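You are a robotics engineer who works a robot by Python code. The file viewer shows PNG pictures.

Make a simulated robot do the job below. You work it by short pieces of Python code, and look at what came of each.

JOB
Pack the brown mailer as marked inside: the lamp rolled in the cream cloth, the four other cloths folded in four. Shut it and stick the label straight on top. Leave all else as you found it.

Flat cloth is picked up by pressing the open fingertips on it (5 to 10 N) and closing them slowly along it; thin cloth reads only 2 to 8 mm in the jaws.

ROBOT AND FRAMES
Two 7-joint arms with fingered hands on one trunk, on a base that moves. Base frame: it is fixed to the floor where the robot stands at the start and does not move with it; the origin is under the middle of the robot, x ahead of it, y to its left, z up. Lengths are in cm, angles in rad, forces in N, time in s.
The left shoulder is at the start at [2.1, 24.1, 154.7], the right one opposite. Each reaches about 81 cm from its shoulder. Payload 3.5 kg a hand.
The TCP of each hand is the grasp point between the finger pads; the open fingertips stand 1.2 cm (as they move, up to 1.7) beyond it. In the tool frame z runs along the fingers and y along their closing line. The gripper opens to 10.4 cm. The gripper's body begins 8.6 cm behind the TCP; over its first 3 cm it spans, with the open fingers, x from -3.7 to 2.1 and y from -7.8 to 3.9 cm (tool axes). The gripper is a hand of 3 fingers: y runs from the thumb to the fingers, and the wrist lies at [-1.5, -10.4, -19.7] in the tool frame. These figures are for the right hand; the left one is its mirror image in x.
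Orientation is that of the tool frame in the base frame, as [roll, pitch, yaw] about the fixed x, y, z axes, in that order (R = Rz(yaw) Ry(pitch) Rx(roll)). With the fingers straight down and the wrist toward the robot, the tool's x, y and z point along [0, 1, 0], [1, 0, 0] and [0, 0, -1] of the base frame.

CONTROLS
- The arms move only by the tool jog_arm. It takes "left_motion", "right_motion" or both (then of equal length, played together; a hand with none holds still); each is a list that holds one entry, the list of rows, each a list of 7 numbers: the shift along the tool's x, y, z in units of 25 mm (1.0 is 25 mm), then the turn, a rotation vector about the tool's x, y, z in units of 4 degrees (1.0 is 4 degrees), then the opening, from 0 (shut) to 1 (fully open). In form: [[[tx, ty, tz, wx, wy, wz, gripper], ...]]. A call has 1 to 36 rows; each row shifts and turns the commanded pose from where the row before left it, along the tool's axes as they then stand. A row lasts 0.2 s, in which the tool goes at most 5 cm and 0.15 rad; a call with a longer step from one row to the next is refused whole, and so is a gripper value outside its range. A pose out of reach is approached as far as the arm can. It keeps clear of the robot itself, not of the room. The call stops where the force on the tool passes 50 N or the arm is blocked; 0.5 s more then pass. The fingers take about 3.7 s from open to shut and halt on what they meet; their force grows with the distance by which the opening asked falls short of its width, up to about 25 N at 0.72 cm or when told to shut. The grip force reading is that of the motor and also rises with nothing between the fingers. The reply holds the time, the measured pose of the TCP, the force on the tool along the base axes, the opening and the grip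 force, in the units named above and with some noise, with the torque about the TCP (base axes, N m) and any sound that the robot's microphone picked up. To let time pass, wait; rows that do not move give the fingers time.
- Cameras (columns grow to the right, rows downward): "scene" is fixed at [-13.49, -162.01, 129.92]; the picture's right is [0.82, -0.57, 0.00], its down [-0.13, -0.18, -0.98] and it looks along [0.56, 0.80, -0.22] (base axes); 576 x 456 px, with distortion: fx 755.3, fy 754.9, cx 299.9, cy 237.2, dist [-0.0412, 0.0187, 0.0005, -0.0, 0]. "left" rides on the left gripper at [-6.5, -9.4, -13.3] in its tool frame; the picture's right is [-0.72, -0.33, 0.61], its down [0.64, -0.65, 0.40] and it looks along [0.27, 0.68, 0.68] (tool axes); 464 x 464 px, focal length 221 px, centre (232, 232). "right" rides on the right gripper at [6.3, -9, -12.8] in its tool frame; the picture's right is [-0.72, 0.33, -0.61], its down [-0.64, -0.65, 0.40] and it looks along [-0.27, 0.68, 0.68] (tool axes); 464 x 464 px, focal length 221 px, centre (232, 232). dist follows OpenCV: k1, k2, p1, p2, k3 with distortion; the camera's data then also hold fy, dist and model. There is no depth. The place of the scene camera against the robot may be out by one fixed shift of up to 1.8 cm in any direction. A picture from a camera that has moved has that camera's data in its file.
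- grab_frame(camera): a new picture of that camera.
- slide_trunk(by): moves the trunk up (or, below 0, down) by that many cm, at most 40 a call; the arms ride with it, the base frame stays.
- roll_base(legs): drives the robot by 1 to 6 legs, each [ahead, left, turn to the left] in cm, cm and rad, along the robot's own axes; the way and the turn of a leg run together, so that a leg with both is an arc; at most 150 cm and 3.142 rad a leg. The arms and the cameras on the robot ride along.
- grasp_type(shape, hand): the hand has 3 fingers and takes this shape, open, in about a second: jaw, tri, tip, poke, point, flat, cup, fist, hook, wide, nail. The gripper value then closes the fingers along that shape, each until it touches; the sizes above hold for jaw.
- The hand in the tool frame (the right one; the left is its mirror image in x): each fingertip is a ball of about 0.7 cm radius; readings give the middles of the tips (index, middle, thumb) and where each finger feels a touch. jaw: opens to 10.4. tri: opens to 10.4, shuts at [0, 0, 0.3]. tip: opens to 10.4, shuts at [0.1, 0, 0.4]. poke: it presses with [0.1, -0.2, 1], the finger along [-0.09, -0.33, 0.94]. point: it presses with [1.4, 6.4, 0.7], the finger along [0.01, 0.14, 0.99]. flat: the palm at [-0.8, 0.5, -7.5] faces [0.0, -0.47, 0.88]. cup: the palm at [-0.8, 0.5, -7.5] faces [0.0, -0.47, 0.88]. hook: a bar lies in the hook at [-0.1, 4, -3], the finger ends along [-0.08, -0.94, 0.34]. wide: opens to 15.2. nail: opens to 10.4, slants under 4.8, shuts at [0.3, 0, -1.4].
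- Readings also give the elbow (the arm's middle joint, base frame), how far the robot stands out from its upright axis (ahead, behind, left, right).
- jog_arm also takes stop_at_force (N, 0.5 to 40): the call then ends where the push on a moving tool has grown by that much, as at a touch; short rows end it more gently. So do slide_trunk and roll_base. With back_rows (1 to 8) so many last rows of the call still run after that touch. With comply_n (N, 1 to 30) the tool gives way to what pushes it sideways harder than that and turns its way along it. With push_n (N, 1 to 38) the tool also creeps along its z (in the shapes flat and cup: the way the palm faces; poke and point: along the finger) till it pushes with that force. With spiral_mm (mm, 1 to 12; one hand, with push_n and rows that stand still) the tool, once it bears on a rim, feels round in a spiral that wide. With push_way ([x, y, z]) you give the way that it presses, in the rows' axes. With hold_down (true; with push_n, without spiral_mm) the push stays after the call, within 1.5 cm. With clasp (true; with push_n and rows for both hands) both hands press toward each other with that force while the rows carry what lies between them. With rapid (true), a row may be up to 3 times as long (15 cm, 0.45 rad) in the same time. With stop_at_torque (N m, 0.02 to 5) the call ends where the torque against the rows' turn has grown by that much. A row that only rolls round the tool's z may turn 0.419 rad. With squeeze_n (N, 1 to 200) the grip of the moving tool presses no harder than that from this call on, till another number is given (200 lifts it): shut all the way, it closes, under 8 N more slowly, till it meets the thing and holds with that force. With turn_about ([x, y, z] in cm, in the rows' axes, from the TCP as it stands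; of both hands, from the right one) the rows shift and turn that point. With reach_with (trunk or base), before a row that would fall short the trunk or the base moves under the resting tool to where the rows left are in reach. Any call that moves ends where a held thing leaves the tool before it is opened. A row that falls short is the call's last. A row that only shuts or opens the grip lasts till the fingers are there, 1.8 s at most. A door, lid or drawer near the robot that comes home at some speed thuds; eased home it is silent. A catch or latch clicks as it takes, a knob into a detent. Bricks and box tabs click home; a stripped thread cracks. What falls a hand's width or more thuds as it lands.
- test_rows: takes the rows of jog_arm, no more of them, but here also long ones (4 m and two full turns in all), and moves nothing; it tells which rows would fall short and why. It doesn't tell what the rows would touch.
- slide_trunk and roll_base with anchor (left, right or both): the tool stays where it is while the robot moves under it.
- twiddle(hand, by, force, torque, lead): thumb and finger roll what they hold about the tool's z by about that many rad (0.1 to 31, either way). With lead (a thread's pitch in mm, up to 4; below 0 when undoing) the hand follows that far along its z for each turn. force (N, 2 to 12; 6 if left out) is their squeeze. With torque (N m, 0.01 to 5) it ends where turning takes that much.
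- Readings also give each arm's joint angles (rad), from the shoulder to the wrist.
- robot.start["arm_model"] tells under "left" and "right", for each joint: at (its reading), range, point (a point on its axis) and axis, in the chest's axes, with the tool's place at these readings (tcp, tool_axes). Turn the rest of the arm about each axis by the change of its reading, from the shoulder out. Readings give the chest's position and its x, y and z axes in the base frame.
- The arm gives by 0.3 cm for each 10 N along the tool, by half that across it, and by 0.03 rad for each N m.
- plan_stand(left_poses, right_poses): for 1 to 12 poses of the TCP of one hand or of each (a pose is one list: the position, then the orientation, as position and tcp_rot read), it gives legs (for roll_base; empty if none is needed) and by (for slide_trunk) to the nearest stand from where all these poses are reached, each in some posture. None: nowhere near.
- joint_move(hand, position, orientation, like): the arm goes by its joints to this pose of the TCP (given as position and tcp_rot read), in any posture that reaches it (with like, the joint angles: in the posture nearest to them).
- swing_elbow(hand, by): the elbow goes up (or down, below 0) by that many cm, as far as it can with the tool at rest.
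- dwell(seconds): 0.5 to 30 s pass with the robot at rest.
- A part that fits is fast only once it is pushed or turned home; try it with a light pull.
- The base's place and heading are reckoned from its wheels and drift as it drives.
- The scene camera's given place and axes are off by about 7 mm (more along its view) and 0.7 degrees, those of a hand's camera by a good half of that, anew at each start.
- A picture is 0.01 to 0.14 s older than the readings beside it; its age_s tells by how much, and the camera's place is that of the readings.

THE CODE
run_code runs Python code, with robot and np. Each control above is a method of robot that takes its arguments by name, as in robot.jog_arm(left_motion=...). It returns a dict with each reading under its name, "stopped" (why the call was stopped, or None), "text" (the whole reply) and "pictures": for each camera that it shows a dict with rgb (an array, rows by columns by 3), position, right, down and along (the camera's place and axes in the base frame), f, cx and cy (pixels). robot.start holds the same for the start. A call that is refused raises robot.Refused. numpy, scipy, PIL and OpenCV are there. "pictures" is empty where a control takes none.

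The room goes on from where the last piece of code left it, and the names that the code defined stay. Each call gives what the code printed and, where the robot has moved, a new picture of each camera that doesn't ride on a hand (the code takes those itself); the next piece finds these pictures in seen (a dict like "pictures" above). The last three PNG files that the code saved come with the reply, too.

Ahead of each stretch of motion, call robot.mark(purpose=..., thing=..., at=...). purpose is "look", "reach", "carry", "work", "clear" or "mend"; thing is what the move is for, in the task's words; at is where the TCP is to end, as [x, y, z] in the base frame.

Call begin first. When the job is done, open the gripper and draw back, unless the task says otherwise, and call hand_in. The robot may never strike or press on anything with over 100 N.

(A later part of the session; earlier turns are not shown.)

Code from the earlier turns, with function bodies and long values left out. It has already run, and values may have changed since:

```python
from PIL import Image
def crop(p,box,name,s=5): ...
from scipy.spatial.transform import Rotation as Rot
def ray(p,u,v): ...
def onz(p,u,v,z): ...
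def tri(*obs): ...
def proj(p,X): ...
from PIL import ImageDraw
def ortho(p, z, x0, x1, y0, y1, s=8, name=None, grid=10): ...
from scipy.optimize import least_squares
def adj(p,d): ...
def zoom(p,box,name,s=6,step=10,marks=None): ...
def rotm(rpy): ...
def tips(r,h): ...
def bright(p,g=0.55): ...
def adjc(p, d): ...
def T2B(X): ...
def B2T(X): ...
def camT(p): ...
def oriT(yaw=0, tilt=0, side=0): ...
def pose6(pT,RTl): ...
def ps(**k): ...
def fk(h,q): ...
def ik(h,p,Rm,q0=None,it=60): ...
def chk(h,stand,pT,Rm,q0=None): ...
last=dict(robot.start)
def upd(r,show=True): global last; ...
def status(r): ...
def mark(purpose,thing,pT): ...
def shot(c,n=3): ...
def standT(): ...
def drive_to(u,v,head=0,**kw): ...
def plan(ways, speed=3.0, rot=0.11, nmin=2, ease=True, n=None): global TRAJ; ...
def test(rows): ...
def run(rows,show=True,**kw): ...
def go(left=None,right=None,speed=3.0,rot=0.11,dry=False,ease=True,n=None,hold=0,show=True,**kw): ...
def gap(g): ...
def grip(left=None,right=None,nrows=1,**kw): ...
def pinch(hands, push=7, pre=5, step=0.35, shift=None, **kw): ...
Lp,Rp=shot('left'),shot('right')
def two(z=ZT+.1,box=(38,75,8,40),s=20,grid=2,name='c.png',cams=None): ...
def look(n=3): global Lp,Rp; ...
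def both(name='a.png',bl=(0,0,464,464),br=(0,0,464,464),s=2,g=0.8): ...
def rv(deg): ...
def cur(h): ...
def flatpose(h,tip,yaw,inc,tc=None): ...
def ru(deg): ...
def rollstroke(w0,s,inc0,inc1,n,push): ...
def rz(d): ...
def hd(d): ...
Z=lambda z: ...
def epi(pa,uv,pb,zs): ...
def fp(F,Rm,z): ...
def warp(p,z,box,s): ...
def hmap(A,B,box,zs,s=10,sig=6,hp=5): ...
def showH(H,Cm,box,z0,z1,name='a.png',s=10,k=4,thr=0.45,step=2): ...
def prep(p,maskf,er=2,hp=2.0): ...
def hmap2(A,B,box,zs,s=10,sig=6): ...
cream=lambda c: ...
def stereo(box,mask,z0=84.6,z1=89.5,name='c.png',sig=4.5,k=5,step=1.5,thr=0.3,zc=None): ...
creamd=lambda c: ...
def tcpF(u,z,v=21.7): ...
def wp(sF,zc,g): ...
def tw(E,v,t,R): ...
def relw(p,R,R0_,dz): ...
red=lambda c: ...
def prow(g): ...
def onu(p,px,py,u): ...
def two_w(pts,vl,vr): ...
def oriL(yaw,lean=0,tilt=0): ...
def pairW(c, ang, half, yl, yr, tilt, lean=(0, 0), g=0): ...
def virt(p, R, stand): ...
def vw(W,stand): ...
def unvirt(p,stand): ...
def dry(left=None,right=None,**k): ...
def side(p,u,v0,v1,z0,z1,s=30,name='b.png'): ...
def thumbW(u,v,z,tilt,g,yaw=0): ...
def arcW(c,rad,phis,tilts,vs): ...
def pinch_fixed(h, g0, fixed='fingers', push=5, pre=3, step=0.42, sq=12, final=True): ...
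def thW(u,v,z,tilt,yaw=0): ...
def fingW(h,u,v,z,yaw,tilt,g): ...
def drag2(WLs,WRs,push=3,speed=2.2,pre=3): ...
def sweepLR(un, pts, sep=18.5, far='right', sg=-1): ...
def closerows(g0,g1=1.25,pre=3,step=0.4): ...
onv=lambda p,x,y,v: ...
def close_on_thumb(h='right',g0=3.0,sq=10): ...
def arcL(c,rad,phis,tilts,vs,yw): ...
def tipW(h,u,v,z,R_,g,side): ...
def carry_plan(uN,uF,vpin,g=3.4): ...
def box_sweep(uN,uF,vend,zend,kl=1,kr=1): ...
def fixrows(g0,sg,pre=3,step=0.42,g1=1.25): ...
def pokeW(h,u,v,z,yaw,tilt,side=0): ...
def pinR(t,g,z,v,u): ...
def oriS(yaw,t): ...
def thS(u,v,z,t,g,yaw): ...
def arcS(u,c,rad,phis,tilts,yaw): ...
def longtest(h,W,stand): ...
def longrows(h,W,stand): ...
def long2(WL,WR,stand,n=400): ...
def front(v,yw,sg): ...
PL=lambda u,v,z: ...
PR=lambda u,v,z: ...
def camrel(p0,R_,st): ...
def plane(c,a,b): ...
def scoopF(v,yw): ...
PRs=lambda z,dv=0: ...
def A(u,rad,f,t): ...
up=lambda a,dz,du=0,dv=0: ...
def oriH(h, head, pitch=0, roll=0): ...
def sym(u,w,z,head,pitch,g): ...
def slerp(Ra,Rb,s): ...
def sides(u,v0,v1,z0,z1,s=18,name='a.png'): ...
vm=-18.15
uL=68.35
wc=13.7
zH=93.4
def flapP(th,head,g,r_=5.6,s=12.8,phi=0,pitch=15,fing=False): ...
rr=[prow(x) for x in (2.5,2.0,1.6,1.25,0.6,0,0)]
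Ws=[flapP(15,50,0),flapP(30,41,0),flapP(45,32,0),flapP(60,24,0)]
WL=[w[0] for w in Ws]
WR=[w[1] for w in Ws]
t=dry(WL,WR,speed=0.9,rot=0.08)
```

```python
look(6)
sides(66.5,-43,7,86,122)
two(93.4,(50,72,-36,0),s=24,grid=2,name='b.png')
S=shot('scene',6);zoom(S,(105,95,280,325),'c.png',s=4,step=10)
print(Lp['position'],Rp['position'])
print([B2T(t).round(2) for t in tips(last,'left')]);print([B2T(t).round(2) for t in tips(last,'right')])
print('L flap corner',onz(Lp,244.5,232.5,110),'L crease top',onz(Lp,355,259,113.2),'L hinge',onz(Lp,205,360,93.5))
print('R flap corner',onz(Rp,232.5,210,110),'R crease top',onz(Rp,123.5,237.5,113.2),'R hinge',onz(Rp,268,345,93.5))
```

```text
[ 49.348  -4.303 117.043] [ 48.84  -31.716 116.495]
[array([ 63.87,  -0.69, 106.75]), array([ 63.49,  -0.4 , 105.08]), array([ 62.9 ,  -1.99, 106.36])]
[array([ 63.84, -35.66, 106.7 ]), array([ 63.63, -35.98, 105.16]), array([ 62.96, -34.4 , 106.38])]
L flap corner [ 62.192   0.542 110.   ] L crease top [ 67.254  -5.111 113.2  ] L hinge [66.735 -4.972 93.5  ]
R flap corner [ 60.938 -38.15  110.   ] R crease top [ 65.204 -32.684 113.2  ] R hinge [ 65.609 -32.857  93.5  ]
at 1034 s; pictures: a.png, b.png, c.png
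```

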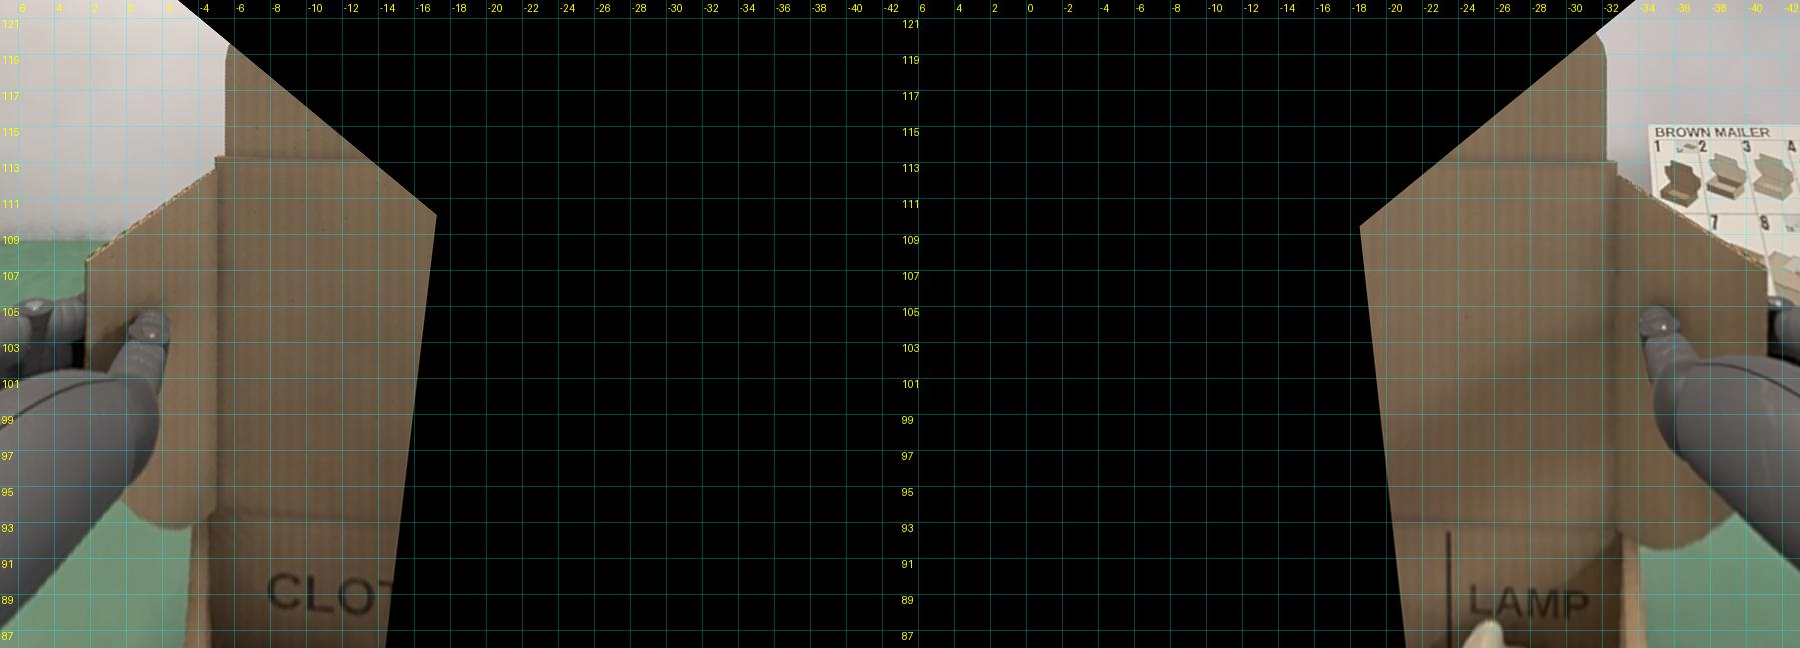

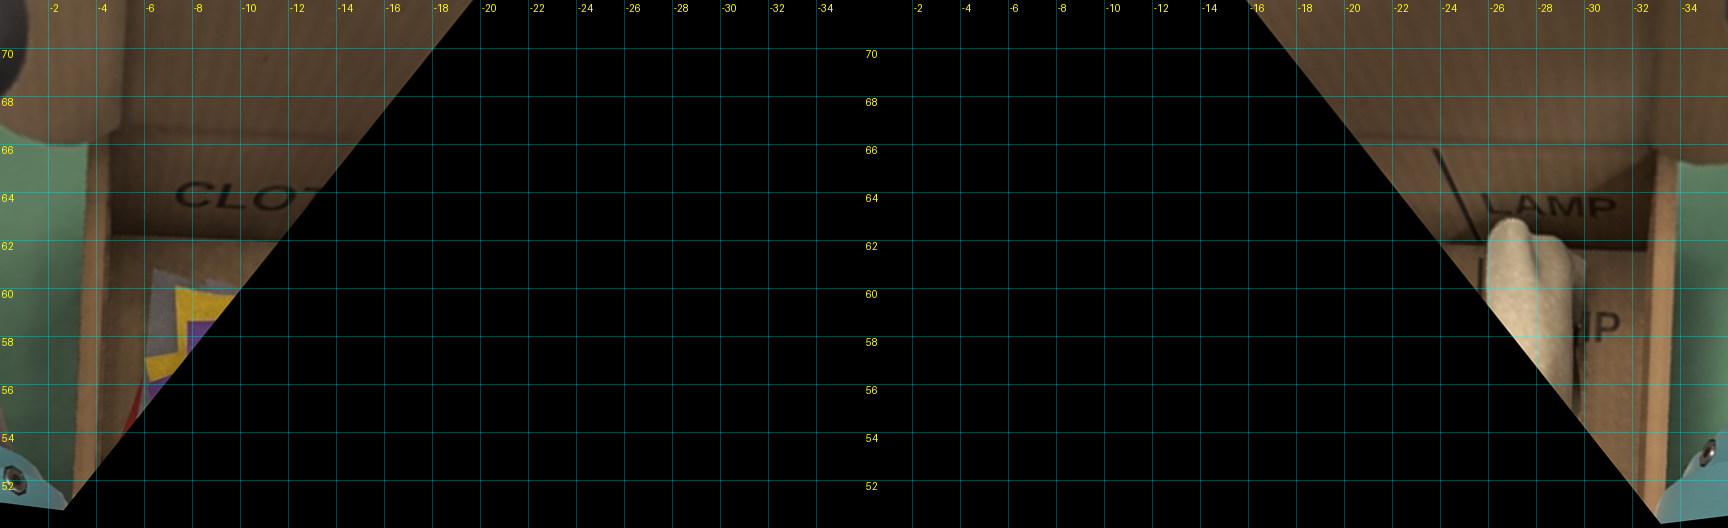

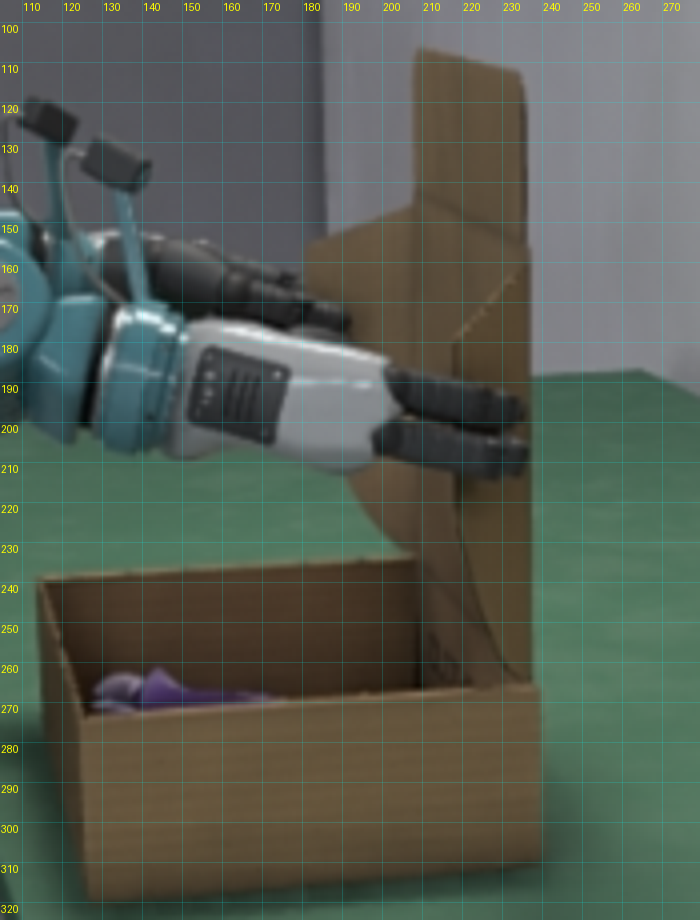

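```python
pl,Rl=cur('left');pr,Rr=cur('right')
mark('mend','brown mailer side flaps',pl+[0,0.8,0])
WL=[(pl+[0,0.2,0],Rl,gap(1.6)),(pl+[-0.2,1.0,0],oriH('left',27,15),gap(3.2))]
WR=[(pr+[0,-0.2,0],Rr,gap(1.6)),(pr+[-0.9,-1.7,0],oriH('right',27,15),gap(3.2))]
r=go(left=WL,right=WR,n=8,ease=False,hold=1)
look(6);both('a.png',s=2)
print([B2T(t).round(2) for t in tips(last,'left')]);print([B2T(t).round(2) for t in tips(last,'right')])
```

```text
t 1036.8 stopped: None
  left [ 63.    -0.55 106.34] z [ 0.86 -0.46 -0.23] y [ 0.44  0.89 -0.12] F [0.6 3.6 1. ] gap 3.19 gf 0.0 elb [ 23.  18. 102.]
  right [ 62.35 -36.41 106.38] z [ 0.86  0.46 -0.24] y [ 0.44 -0.89 -0.11] F [0.6 0.2 0.5] gap 3.19 gf 0.0 elb [ 19. -50.  98.]
  > right_touch: [-, [-1.23, 1.93, -0.12], -]
  > left joints allow a turn about the tool's z of: [4.014, -2.094]
  > right joints allow a turn about the tool's z of: [2.094, -3.84]
[array([ 64.57,   1.38, 106.5 ]), array([ 64.09,   1.39, 104.85]), array([ 62.19,  -2.78, 106.53])]
[array([ 63.99, -38.33, 106.62]), array([ 63.54, -38.43, 104.95]), array([ 61.58, -34.17, 106.57])]
at 1037 s; pictures: scene, a.png
```

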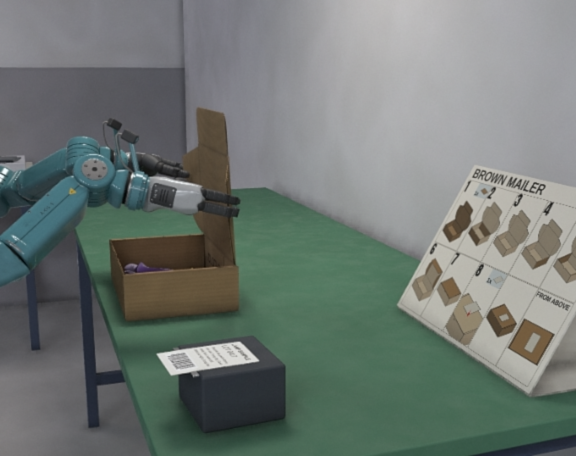

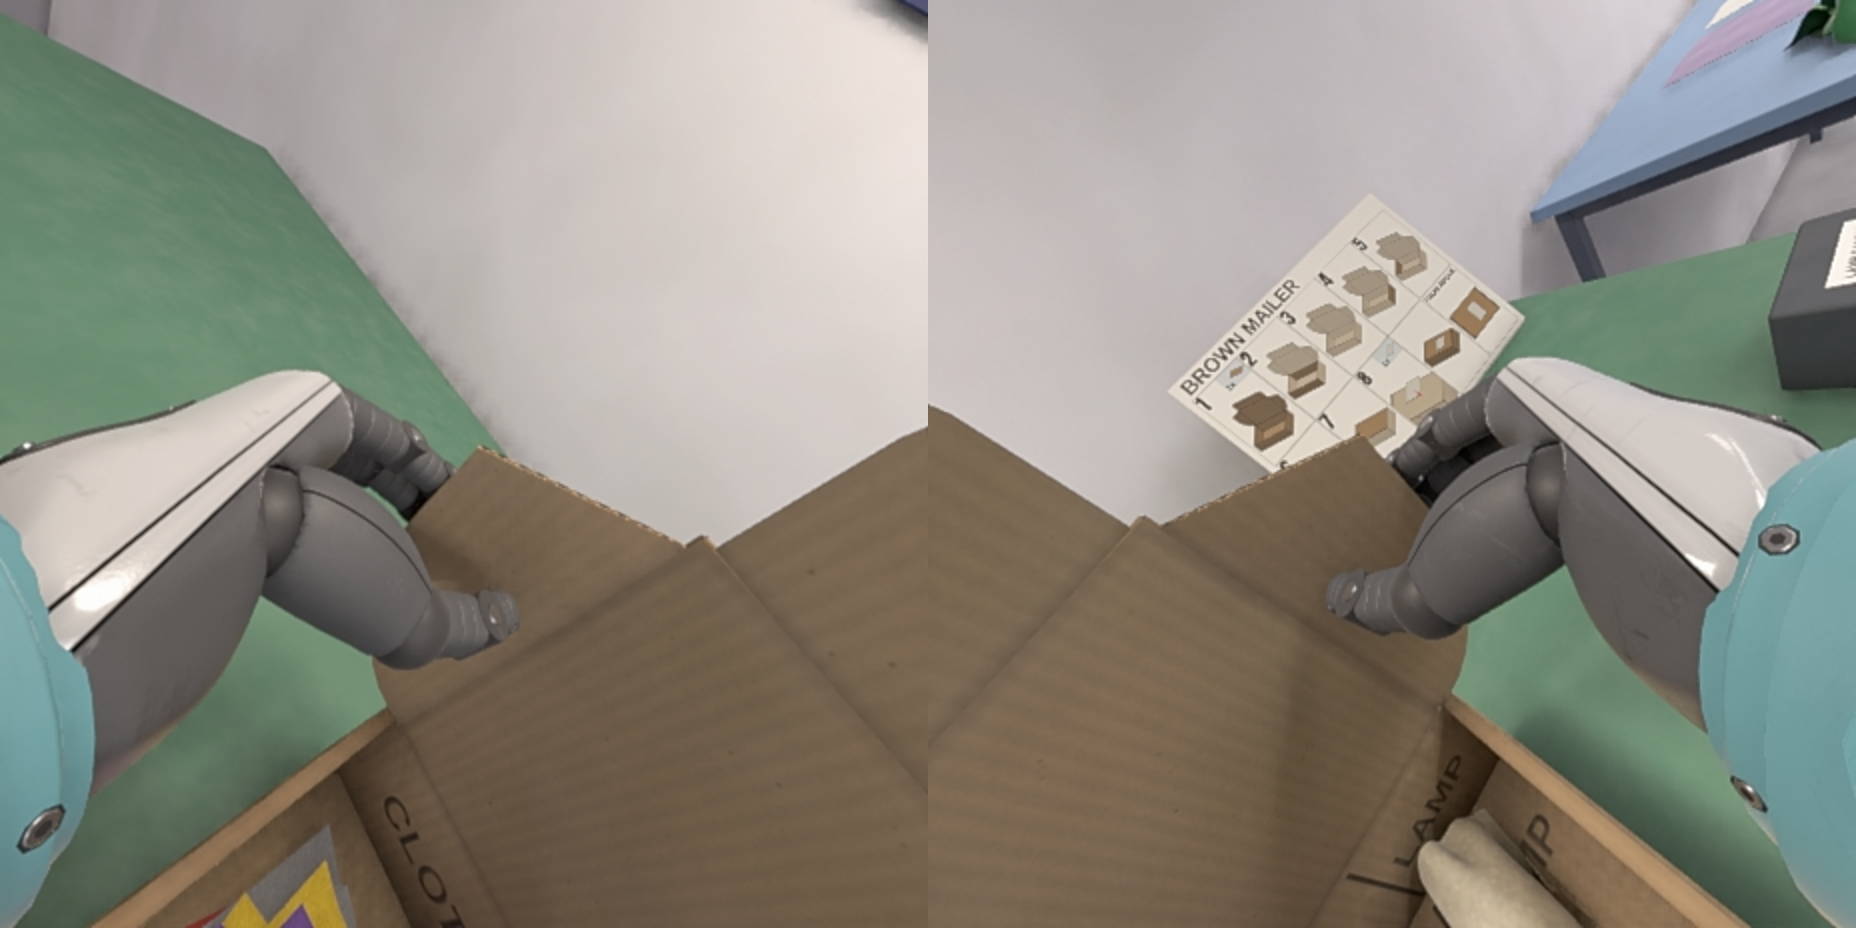

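```python
def boxpts(x):
    uH,v_,yaw,phi,tL,tR,tF=x[:7]
    Rz=Rot.from_euler('z',yaw,degrees=True).as_matrix();O=np.array([uH,v_,zH])
    ph=np.radians(phi);es=np.array([-np.sin(ph),0,np.cos(ph)]);ea=np.array([-np.cos(ph),0,-np.sin(ph)]);ev=np.array([0,1.,0])
    T=lambda p:O+Rz@np.array(p,float)
    P={}
    for n,sg,t in(('L',1,tL),('R',-1,tR)):
        d=sg*ev*np.cos(np.radians(t))+ea*np.sin(np.radians(t))
        P['h'+n]=T(sg*13.7*ev);P['c'+n]=T(sg*13.7*ev+19.85*es)
        for i,(r_,s_) in enumerate([(0,0.2),(2,0.8),(3.7,2.4),(5.3,4.6),(7.3,8.3),(7.3,16.6),(0,19.2)]): P['f%s%d'%(n,i)]=T(sg*13.7*ev+s_*es+r_*d)
        dF=es*np.cos(np.radians(tF))+ea*np.sin(np.radians(tF))
        P['t'+n]=T(sg*13.2*ev+19.85*es+7.6*dF);P['s'+n]=T(sg*13.2*ev+19.85*es)
        P['wb'+n]=T([0.1,sg*14.95,0]);P['wf'+n]=T([-20.3,sg*14.95,0]);P['ib'+n]=T([-0.15,sg*14.05,0]);P['if'+n]=T([-20,sg*14.05,0])
        P['bb'+n]=T([0.1,sg*14.95,-8.4]);P['bf'+n]=T([-20.3,sg*14.95,-8.4]);P['fl'+n]=T([-0.15,sg*14.05,-8.1])
    return P
EDG=[('hL','hR'),('cL','cR'),('tL','tR'),('wfL','wfR'),('bfL','bfR'),('flL','flR')]
for n in'LR': EDG+=[('h'+n,'c'+n),('s'+n,'t'+n),('wb'+n,'wf'+n),('ib'+n,'if'+n),('wf'+n,'bf'+n),('wb'+n,'bb'+n),('bb'+n,'bf'+n)]+[('f%s%d'%(n,i),'f%s%d'%(n,i+1)) for i in range(6)]
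def wire(p,x,s=2,box=None,g=0.8):
    P=boxpts(x);im=Image.fromarray(bright(p,g)['rgb']);box=box or (0,0,im.width,im.height);im=im.crop(box);im=im.resize((im.width*s,im.height*s),Image.BICUBIC);d=ImageDraw.Draw(im,'RGBA')
    for a,b in EDG:
        L=np.linspace(P[a],P[b],12);ok=(L-p['position'])@p['along']>2
        if ok.sum()>1:
            uv=(proj(p,L[ok])-box[:2]+0.5)*s;d.line([tuple(q) for q in uv],fill=(0,255,255,150))
    return im
def wires(x,name='a.png'):
    ims=[wire(Lp,x),wire(Rp,x)];W=Image.new('RGB',(1856,928));W.paste(ims[0],(0,0));W.paste(ims[1],(928,0));W.save(name)
def fitbox(obs,x0,free):
    def res(y):
        x=np.array(x0,float);x[free]=y;P=boxpts(x)
        return np.concatenate([proj(p,P[k][None])[0]-[a,b] for p,k,a,b in obs])
    s=least_squares(res,np.array(x0,float)[free]);x=np.array(x0,float);x[free]=s.x;print(x.round(2),'res',np.abs(s.fun).round(1));return x
obs=[(Lp,'fL5',240,223.5),(Lp,'cL',353,267.5),(Lp,'hL',198,360),(Lp,'flL',169,385),(Rp,'fR5',217,217.5),(Rp,'cR',107.5,258),(Rp,'hR',258,353),(Rp,'flR',285,377)]
X=fitbox(obs,[66,-18.5,-2,3,30,30,0],[0,1,2,3,4,5])
wires(X);S=shot('scene',6);wire(S,X,4,(100,95,280,330),1).save('b.png')
```

```text
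[ 65.8  -18.46  -0.63   3.64  17.46  20.09   0.  ] res [0.8 0.9 0.4 3.3 4.  3.5 2.  2.6 1.  0.8 3.5 0.8 4.2 2.8 3.9 1.1]
at 1037 s; pictures: a.png, b.png
```

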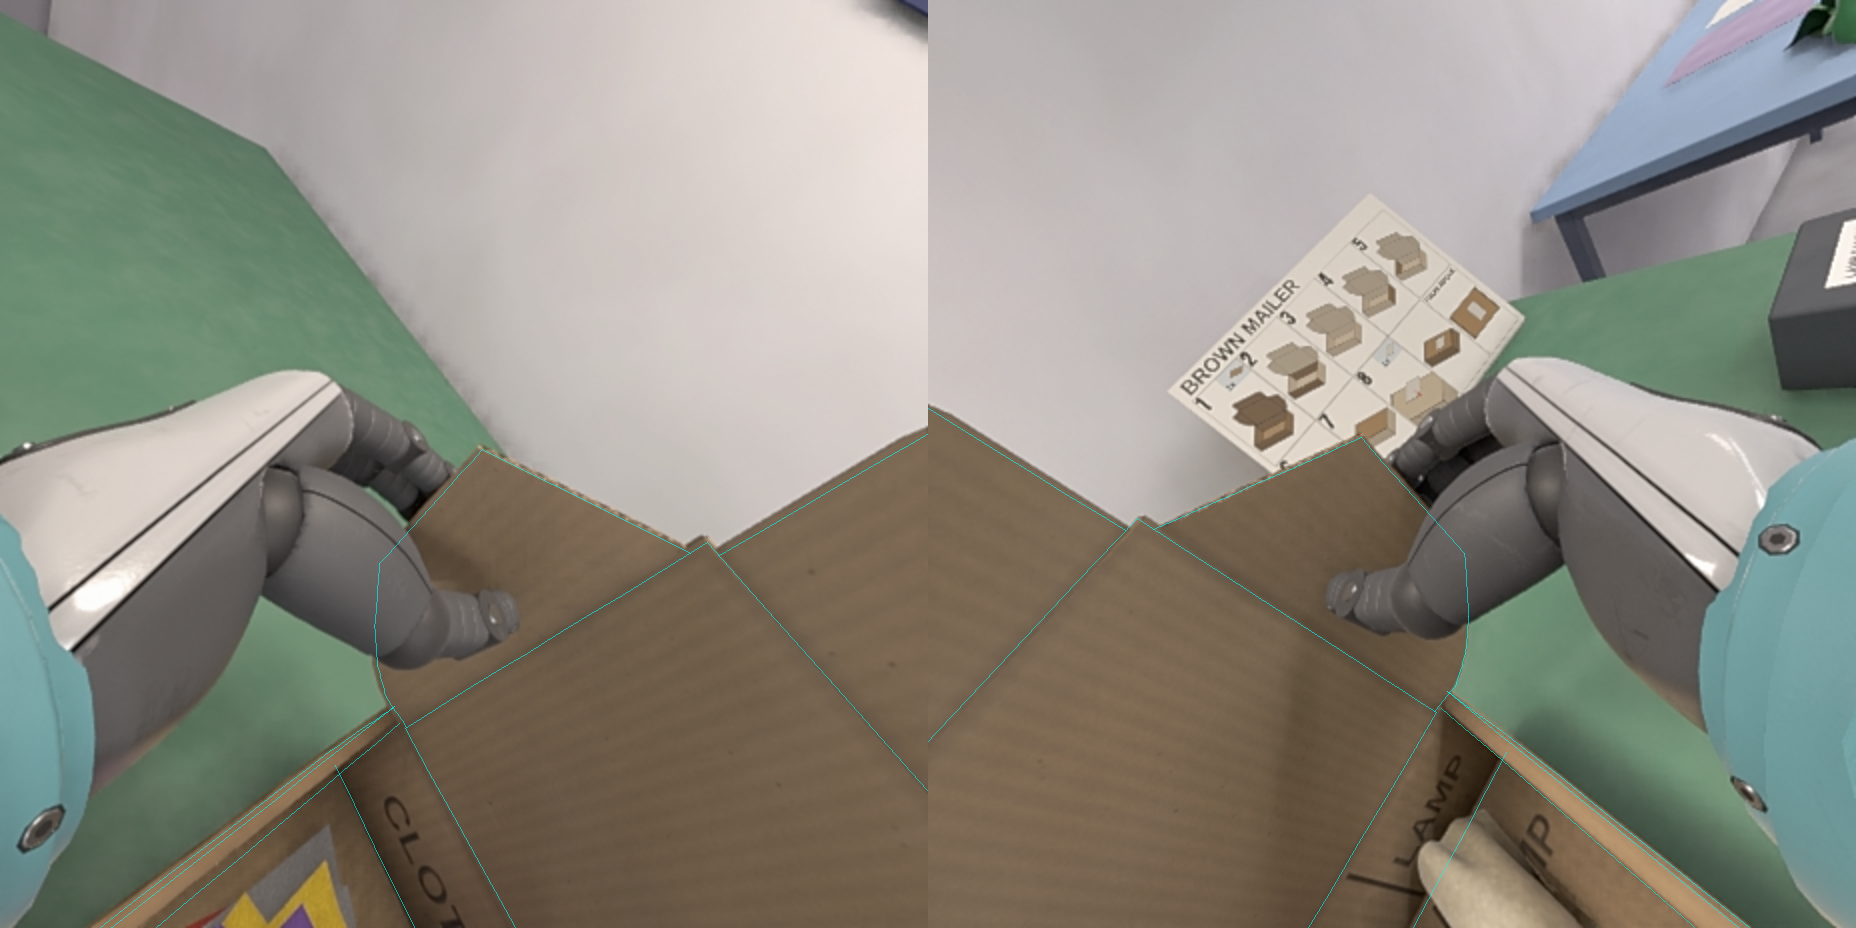

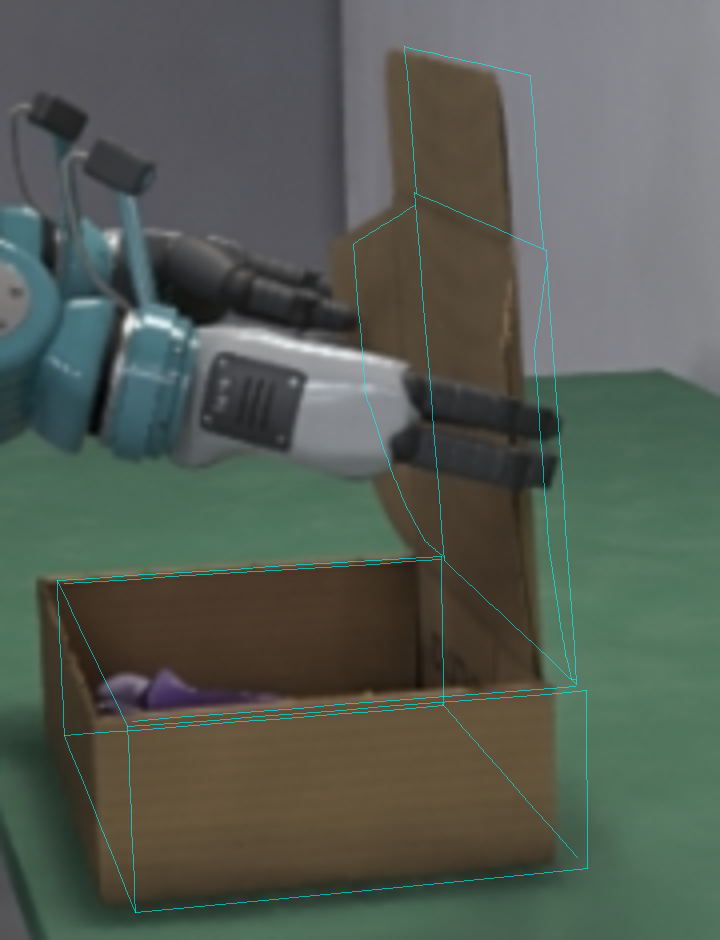

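```python
X[2]=-1.3
def flapQ(X,th,head,g,r_=5.9,s=12.8,phi=None,pitch=15,fing=False):
    out=[];Rz=Rot.from_euler('z',X[2],degrees=True).as_matrix()
    ph=np.radians(X[3] if phi is None else phi);n_=0.85 if fing else 0
    for i,(h,sg) in enumerate((('left',1),('right',-1))):
        th_=np.radians(th[i] if np.ndim(th) else th)
        a=r_*np.sin(th_)-n_*np.cos(th_);w=wc+r_*np.cos(th_)+n_*np.sin(th_)
        P=np.array([X[0],X[1],zH])+Rz@np.array([-s*np.sin(ph)-a*np.cos(ph),sg*w,s*np.cos(ph)-a*np.sin(ph)])
        R_=Rz@oriH(h,head,pitch)
        off=np.array([0.25*sg,g/2+0.72,0.37]) if fing else np.array([0,0,0.33])
        out.append((list(P-R_@off),R_,gap(g) if g>0 else 0))
    return out
X[0]=65.95
W0=flapQ(X,20,38,2.2,s=13);print(np.round(W0[0][0],2),np.round(W0[1][0],2),cur('left')[0],cur('right')[0])
for pitch in(15,25):
    Ws=[W0]+[flapQ(X,th,hd,0,s=13,pitch=pitch) for th,hd in((35,32),(50,25),(65,19),(80,14))]+[flapQ(X,th,hd,g_,s=13,fing=True,pitch=pitch) for th,hd,g_ in((90,17,3),(105,21,4),(118,24,4.5))]
    print(pitch,dry([w[0] for w in Ws],[w[1] for w in Ws],speed=0.9,rot=0.08))
```

```text
[ 63.3    1.05 106.31] [ 62.42 -37.83 106.31] [ 62.995  -0.554 106.34 ] [ 62.347 -36.412 106.38 ]
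15 OK
25 OK
at 1037 s; pictures: scene
```

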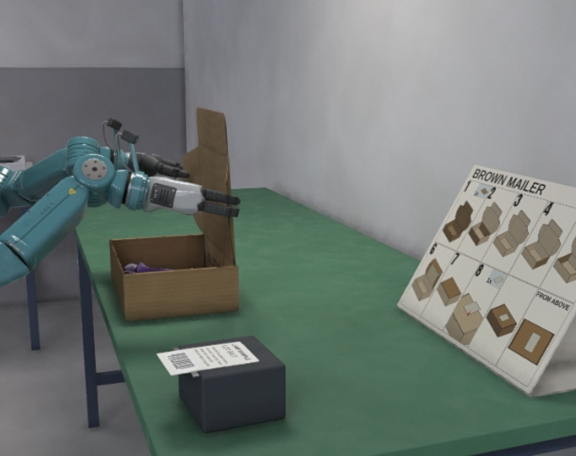

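```python
rr_=5.7
W0=flapQ(X,20,38,2.4,r_=rr_,s=13)
mark('mend','brown mailer side flaps',W0[0][0])
r=go(left=[W0[0]],right=[W0[1]],speed=0.8,rot=0.07,show=False)
rr=[prow(x) for x in (2.0,1.6,1.25,0.6,0)]
r=run({'left':rr,'right':[list(x) for x in rr]},squeeze_n=15)
Ws=[flapQ(X,th,hd,0,r_=rr_,s=13) for th,hd in((35,32),(50,25),(65,19),(80,14))]
mark('work','brown mailer side flaps',Ws[-1][0][0])
r=go(left=[w[0] for w in Ws],right=[w[1] for w in Ws],speed=0.8,rot=0.08)
look(4);both('a.png',s=2)
Xe=X.copy();Xe[4:6]=80;wires(Xe,'b.png')
```

```text
t 1040.6 stopped: None
  left [ 63.32   0.82 106.28] z [ 0.75 -0.63 -0.21] y [ 0.62  0.77 -0.16] F [0.1 2.2 1.4] gap 0.81 gf 14.9 elb [ 22.  24. 104.]
  right [ 62.51 -37.71 106.27] z [ 0.77  0.6  -0.2 ] y [ 0.58 -0.8  -0.16] F [-0.1 -0.   0.4] gap 1.01 gf 14.7 elb [ 18. -54. 100.]
  > left_mean force: [0.81, 2.71, 0.96]
  > left_touch: [[-0.38, 0.21, -0.03], [1.22, 0.64, 0.12], [-0.04, -0.18, 0.39]]
  > right_mean force: [0.24, -0.14, -0.07]
  > right_touch: [[0.49, 0.28, 0.0], [-1.21, 0.79, 0.03], [0.23, -0.21, 0.39]]
  > left joints allow a turn about the tool's z of: [0.873, -2.094]
  > right joints allow a turn about the tool's z of: [2.094, -5.76]
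t 1043.0 stopped: None
  left [ 59.55  -3.4  106.19] z [ 0.93 -0.26 -0.25] y [ 0.25  0.97 -0.06] F [0.5 7.  2.3] gap 0.6 gf 14.5 elb [23. 12. 99.]
  right [ 58.78 -33.25 106.2 ] z [ 0.94  0.22 -0.25] y [ 0.21 -0.98 -0.06] F [ 0.4 -2.8  1.1] gap 0.85 gf 15.2 elb [ 20. -45.  98.]
  > left_touch: [[-0.61, 0.31, 0.27], [1.09, 0.38, 0.26], [-0.08, 0.06, 0.05]]
  > right_touch: [[0.53, 0.32, 0.31], [-1.04, 0.43, 0.33], [0.19, -0.02, 0.03]]
  > left joints allow a turn about the tool's z of: [6.283, -1.222]
  > right joints allow a turn about the tool's z of: [0.873, -6.283]
at 1043 s; pictures: scene, a.png, b.png
```

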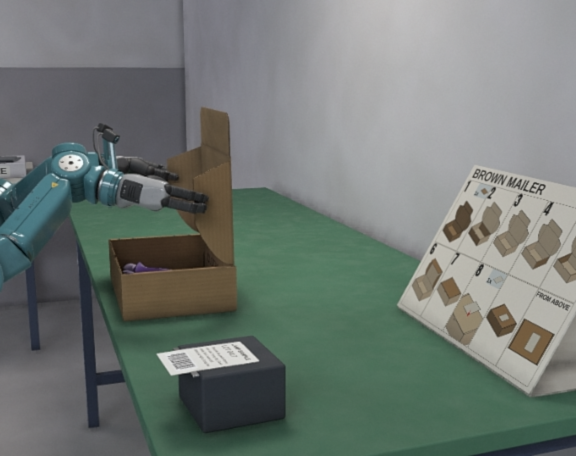

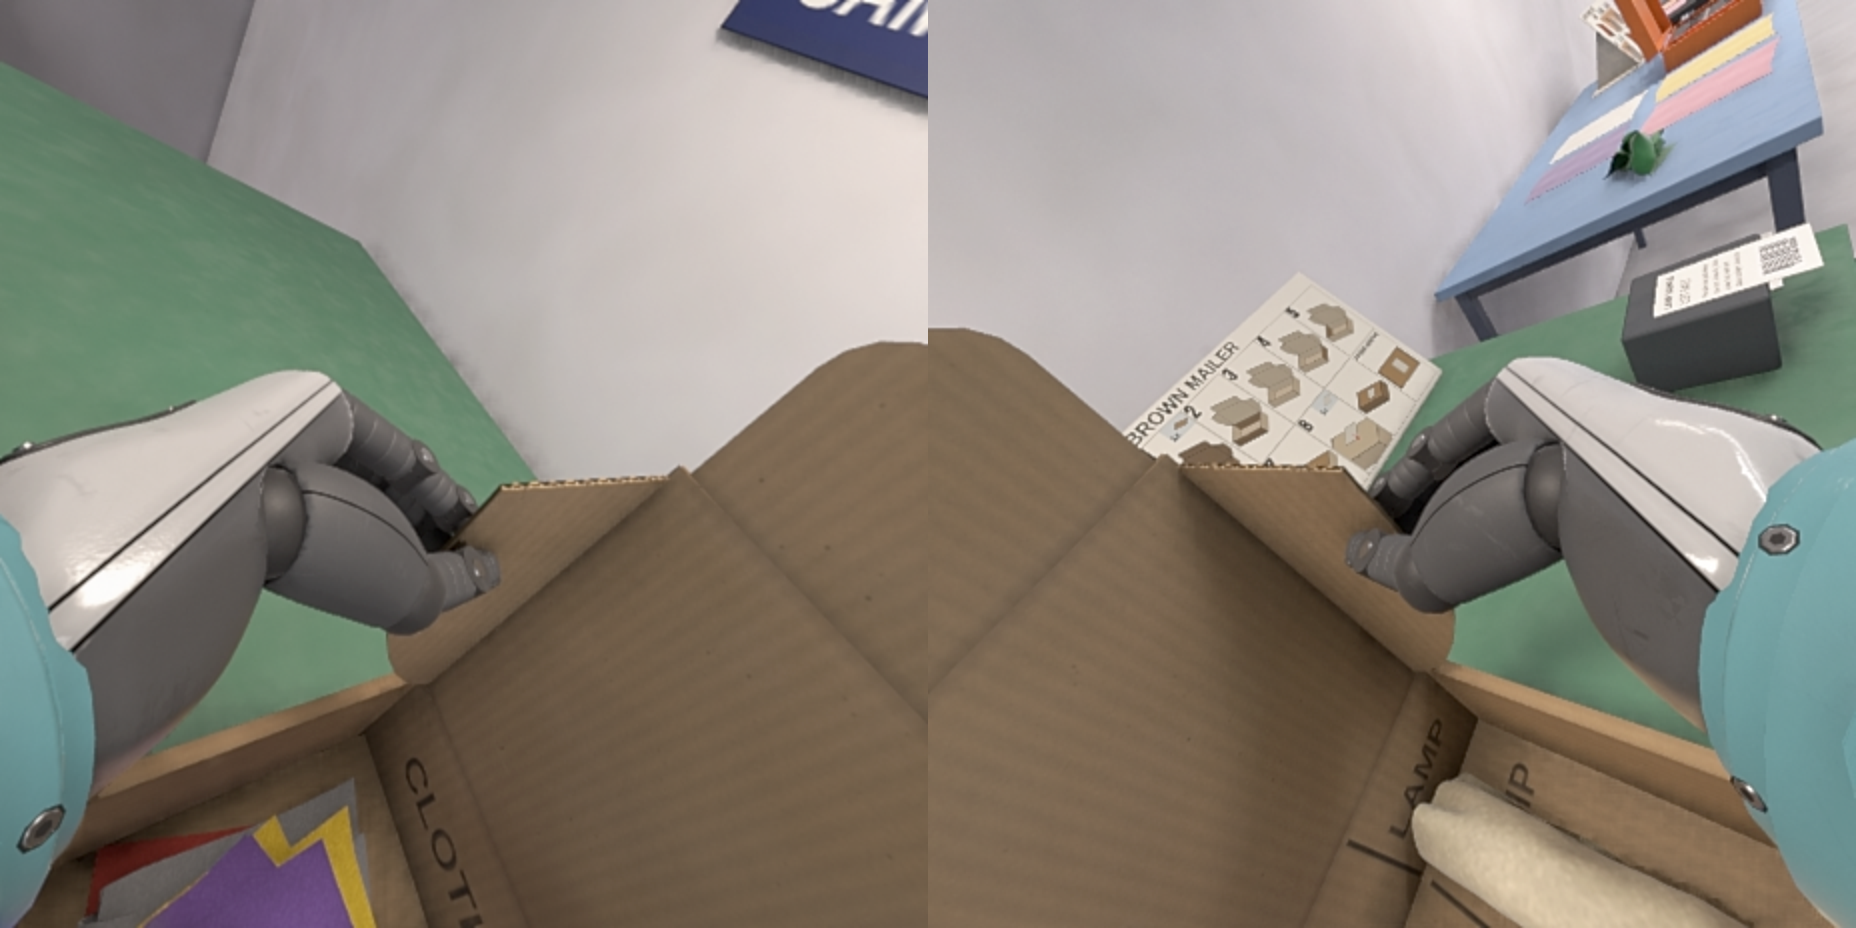

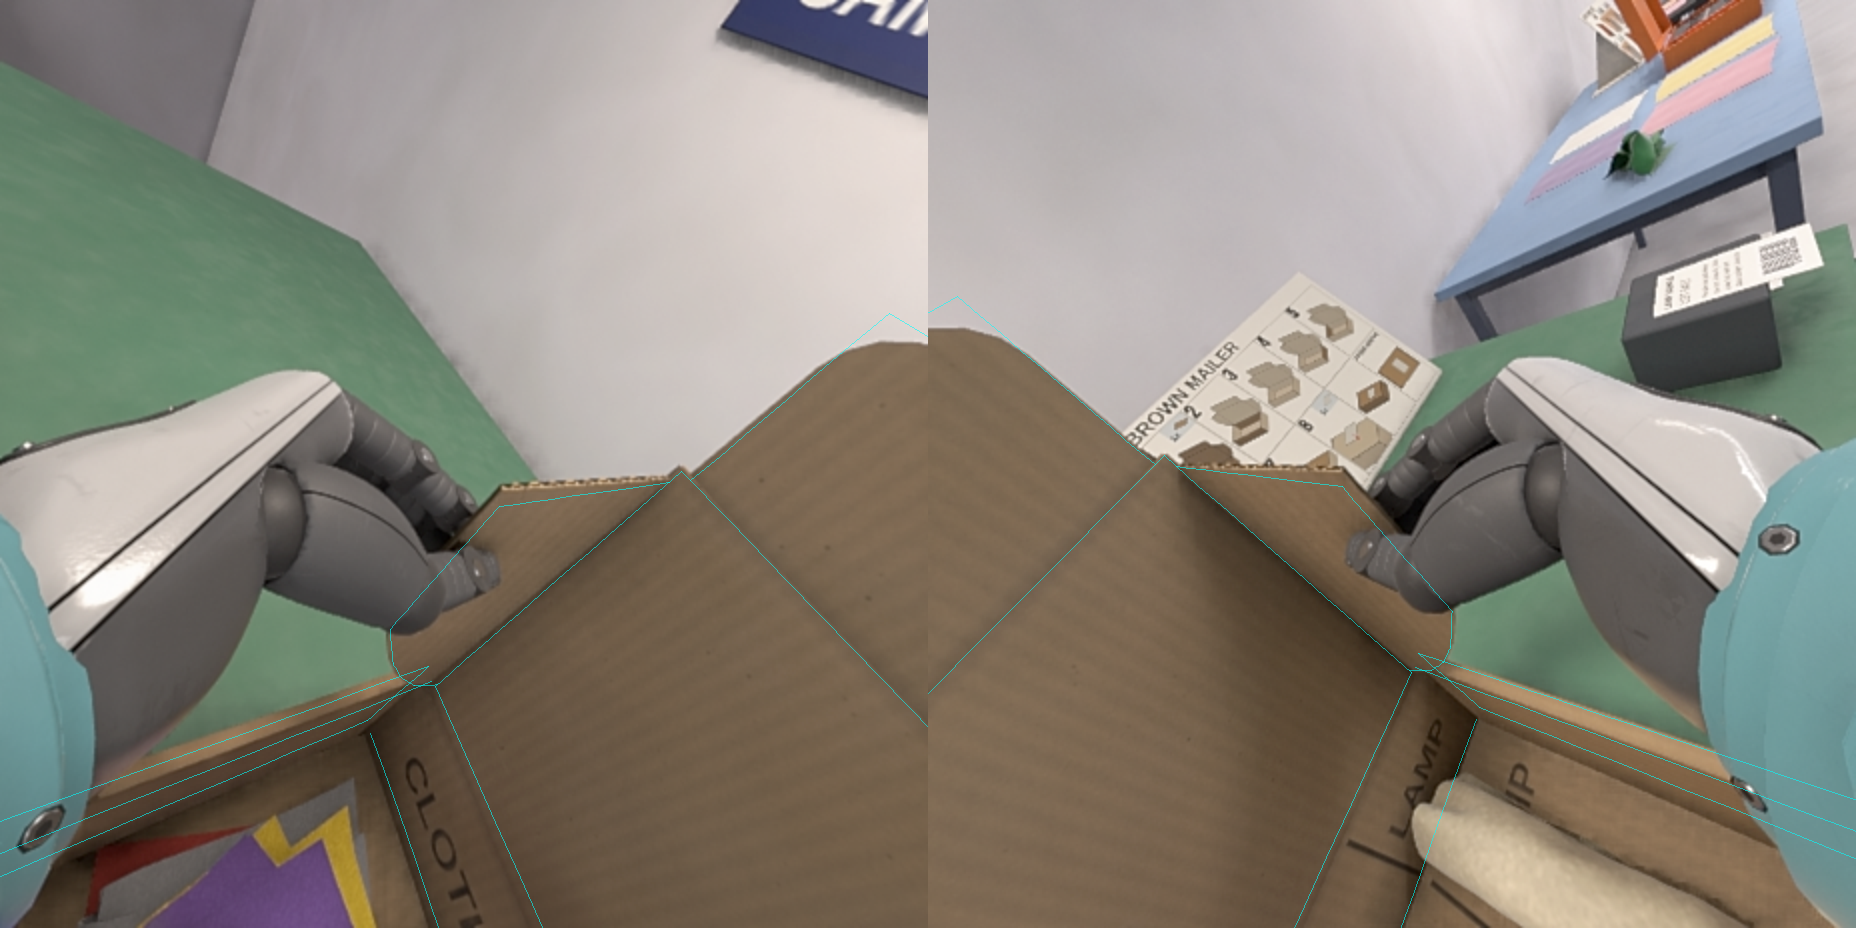

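```python
def inbox(X,p):
    q=Rot.from_euler('z',-X[2],degrees=True).apply(np.array(p)-[X[0],X[1],zH]);ph=np.radians(X[3])
    return np.array([q@[-np.cos(ph),0,-np.sin(ph)],abs(q[1])-wc,q@[-np.sin(ph),0,np.cos(ph)]]).round(2)
for h in('left','right'): print([inbox(X,B2T(t)) for t in tips(last,h)])
Ws=[flapQ(X,th,hd,g_,r_=5.7,s=12.7,fing=True) for th,hd,g_ in((84,16,2.2),(96,19,3.5),(107,22,4.2),(119,24,4.5))]
WL=[w[0] for w in Ws];WR=[w[1] for w in Ws]
t=dry(WL,WR,speed=0.8);print(t)
mark('work','brown mailer side flaps',WL[-1][0])
if t=='OK': r=go(left=WL,right=WR,speed=0.8,rot=0.08)
look(4);both('a.png',s=2)
Xe=X.copy();Xe[4:6]=119;wires(Xe,'b.png')
for h in('left','right'): print([inbox(X,B2T(t)) for t in tips(last,h)])
```

```text
[array([ 5.29,  1.81, 13.68]), array([ 5.75,  2.08, 12.07]), array([ 5.91,  0.6 , 13.3 ])]
[array([ 5.42,  1.84, 13.6 ]), array([ 5.86,  2.08, 12.  ]), array([ 6.07,  0.81, 13.43])]
OK
t 1045.9 stopped: None
  left [ 58.57  -9.21 106.27] z [ 0.87 -0.42 -0.24] y [ 0.41  0.91 -0.11] F [0.7 6.3 0.8] gap 4.47 gf 0.0 elb [23. 11. 99.]
  right [ 58.14 -27.32 106.3 ] z [ 0.89  0.39 -0.24] y [ 0.37 -0.92 -0.11] F [ 0.2 -3.1  0.3] gap 4.62 gf 0.1 elb [ 20. -44.  98.]
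  > left_touch: [[-0.68, 2.88, 0.73], -, -]
  > right_touch: [[0.67, 2.99, 0.8], -, -]
  > left joints allow a turn about the tool's z of: [6.283, -1.222]
  > right joints allow a turn about the tool's z of: [0.698, -6.283]
[array([ 4.95, -1.76, 13.38]), array([ 5.56, -1.72, 11.79]), array([ 7.45, -6.74, 13.63])]
[array([ 4.96, -1.73, 13.44]), array([ 5.63, -1.78, 11.79]), array([ 7.44, -6.73, 13.63])]
at 1046 s; pictures: scene, a.png, b.png
```

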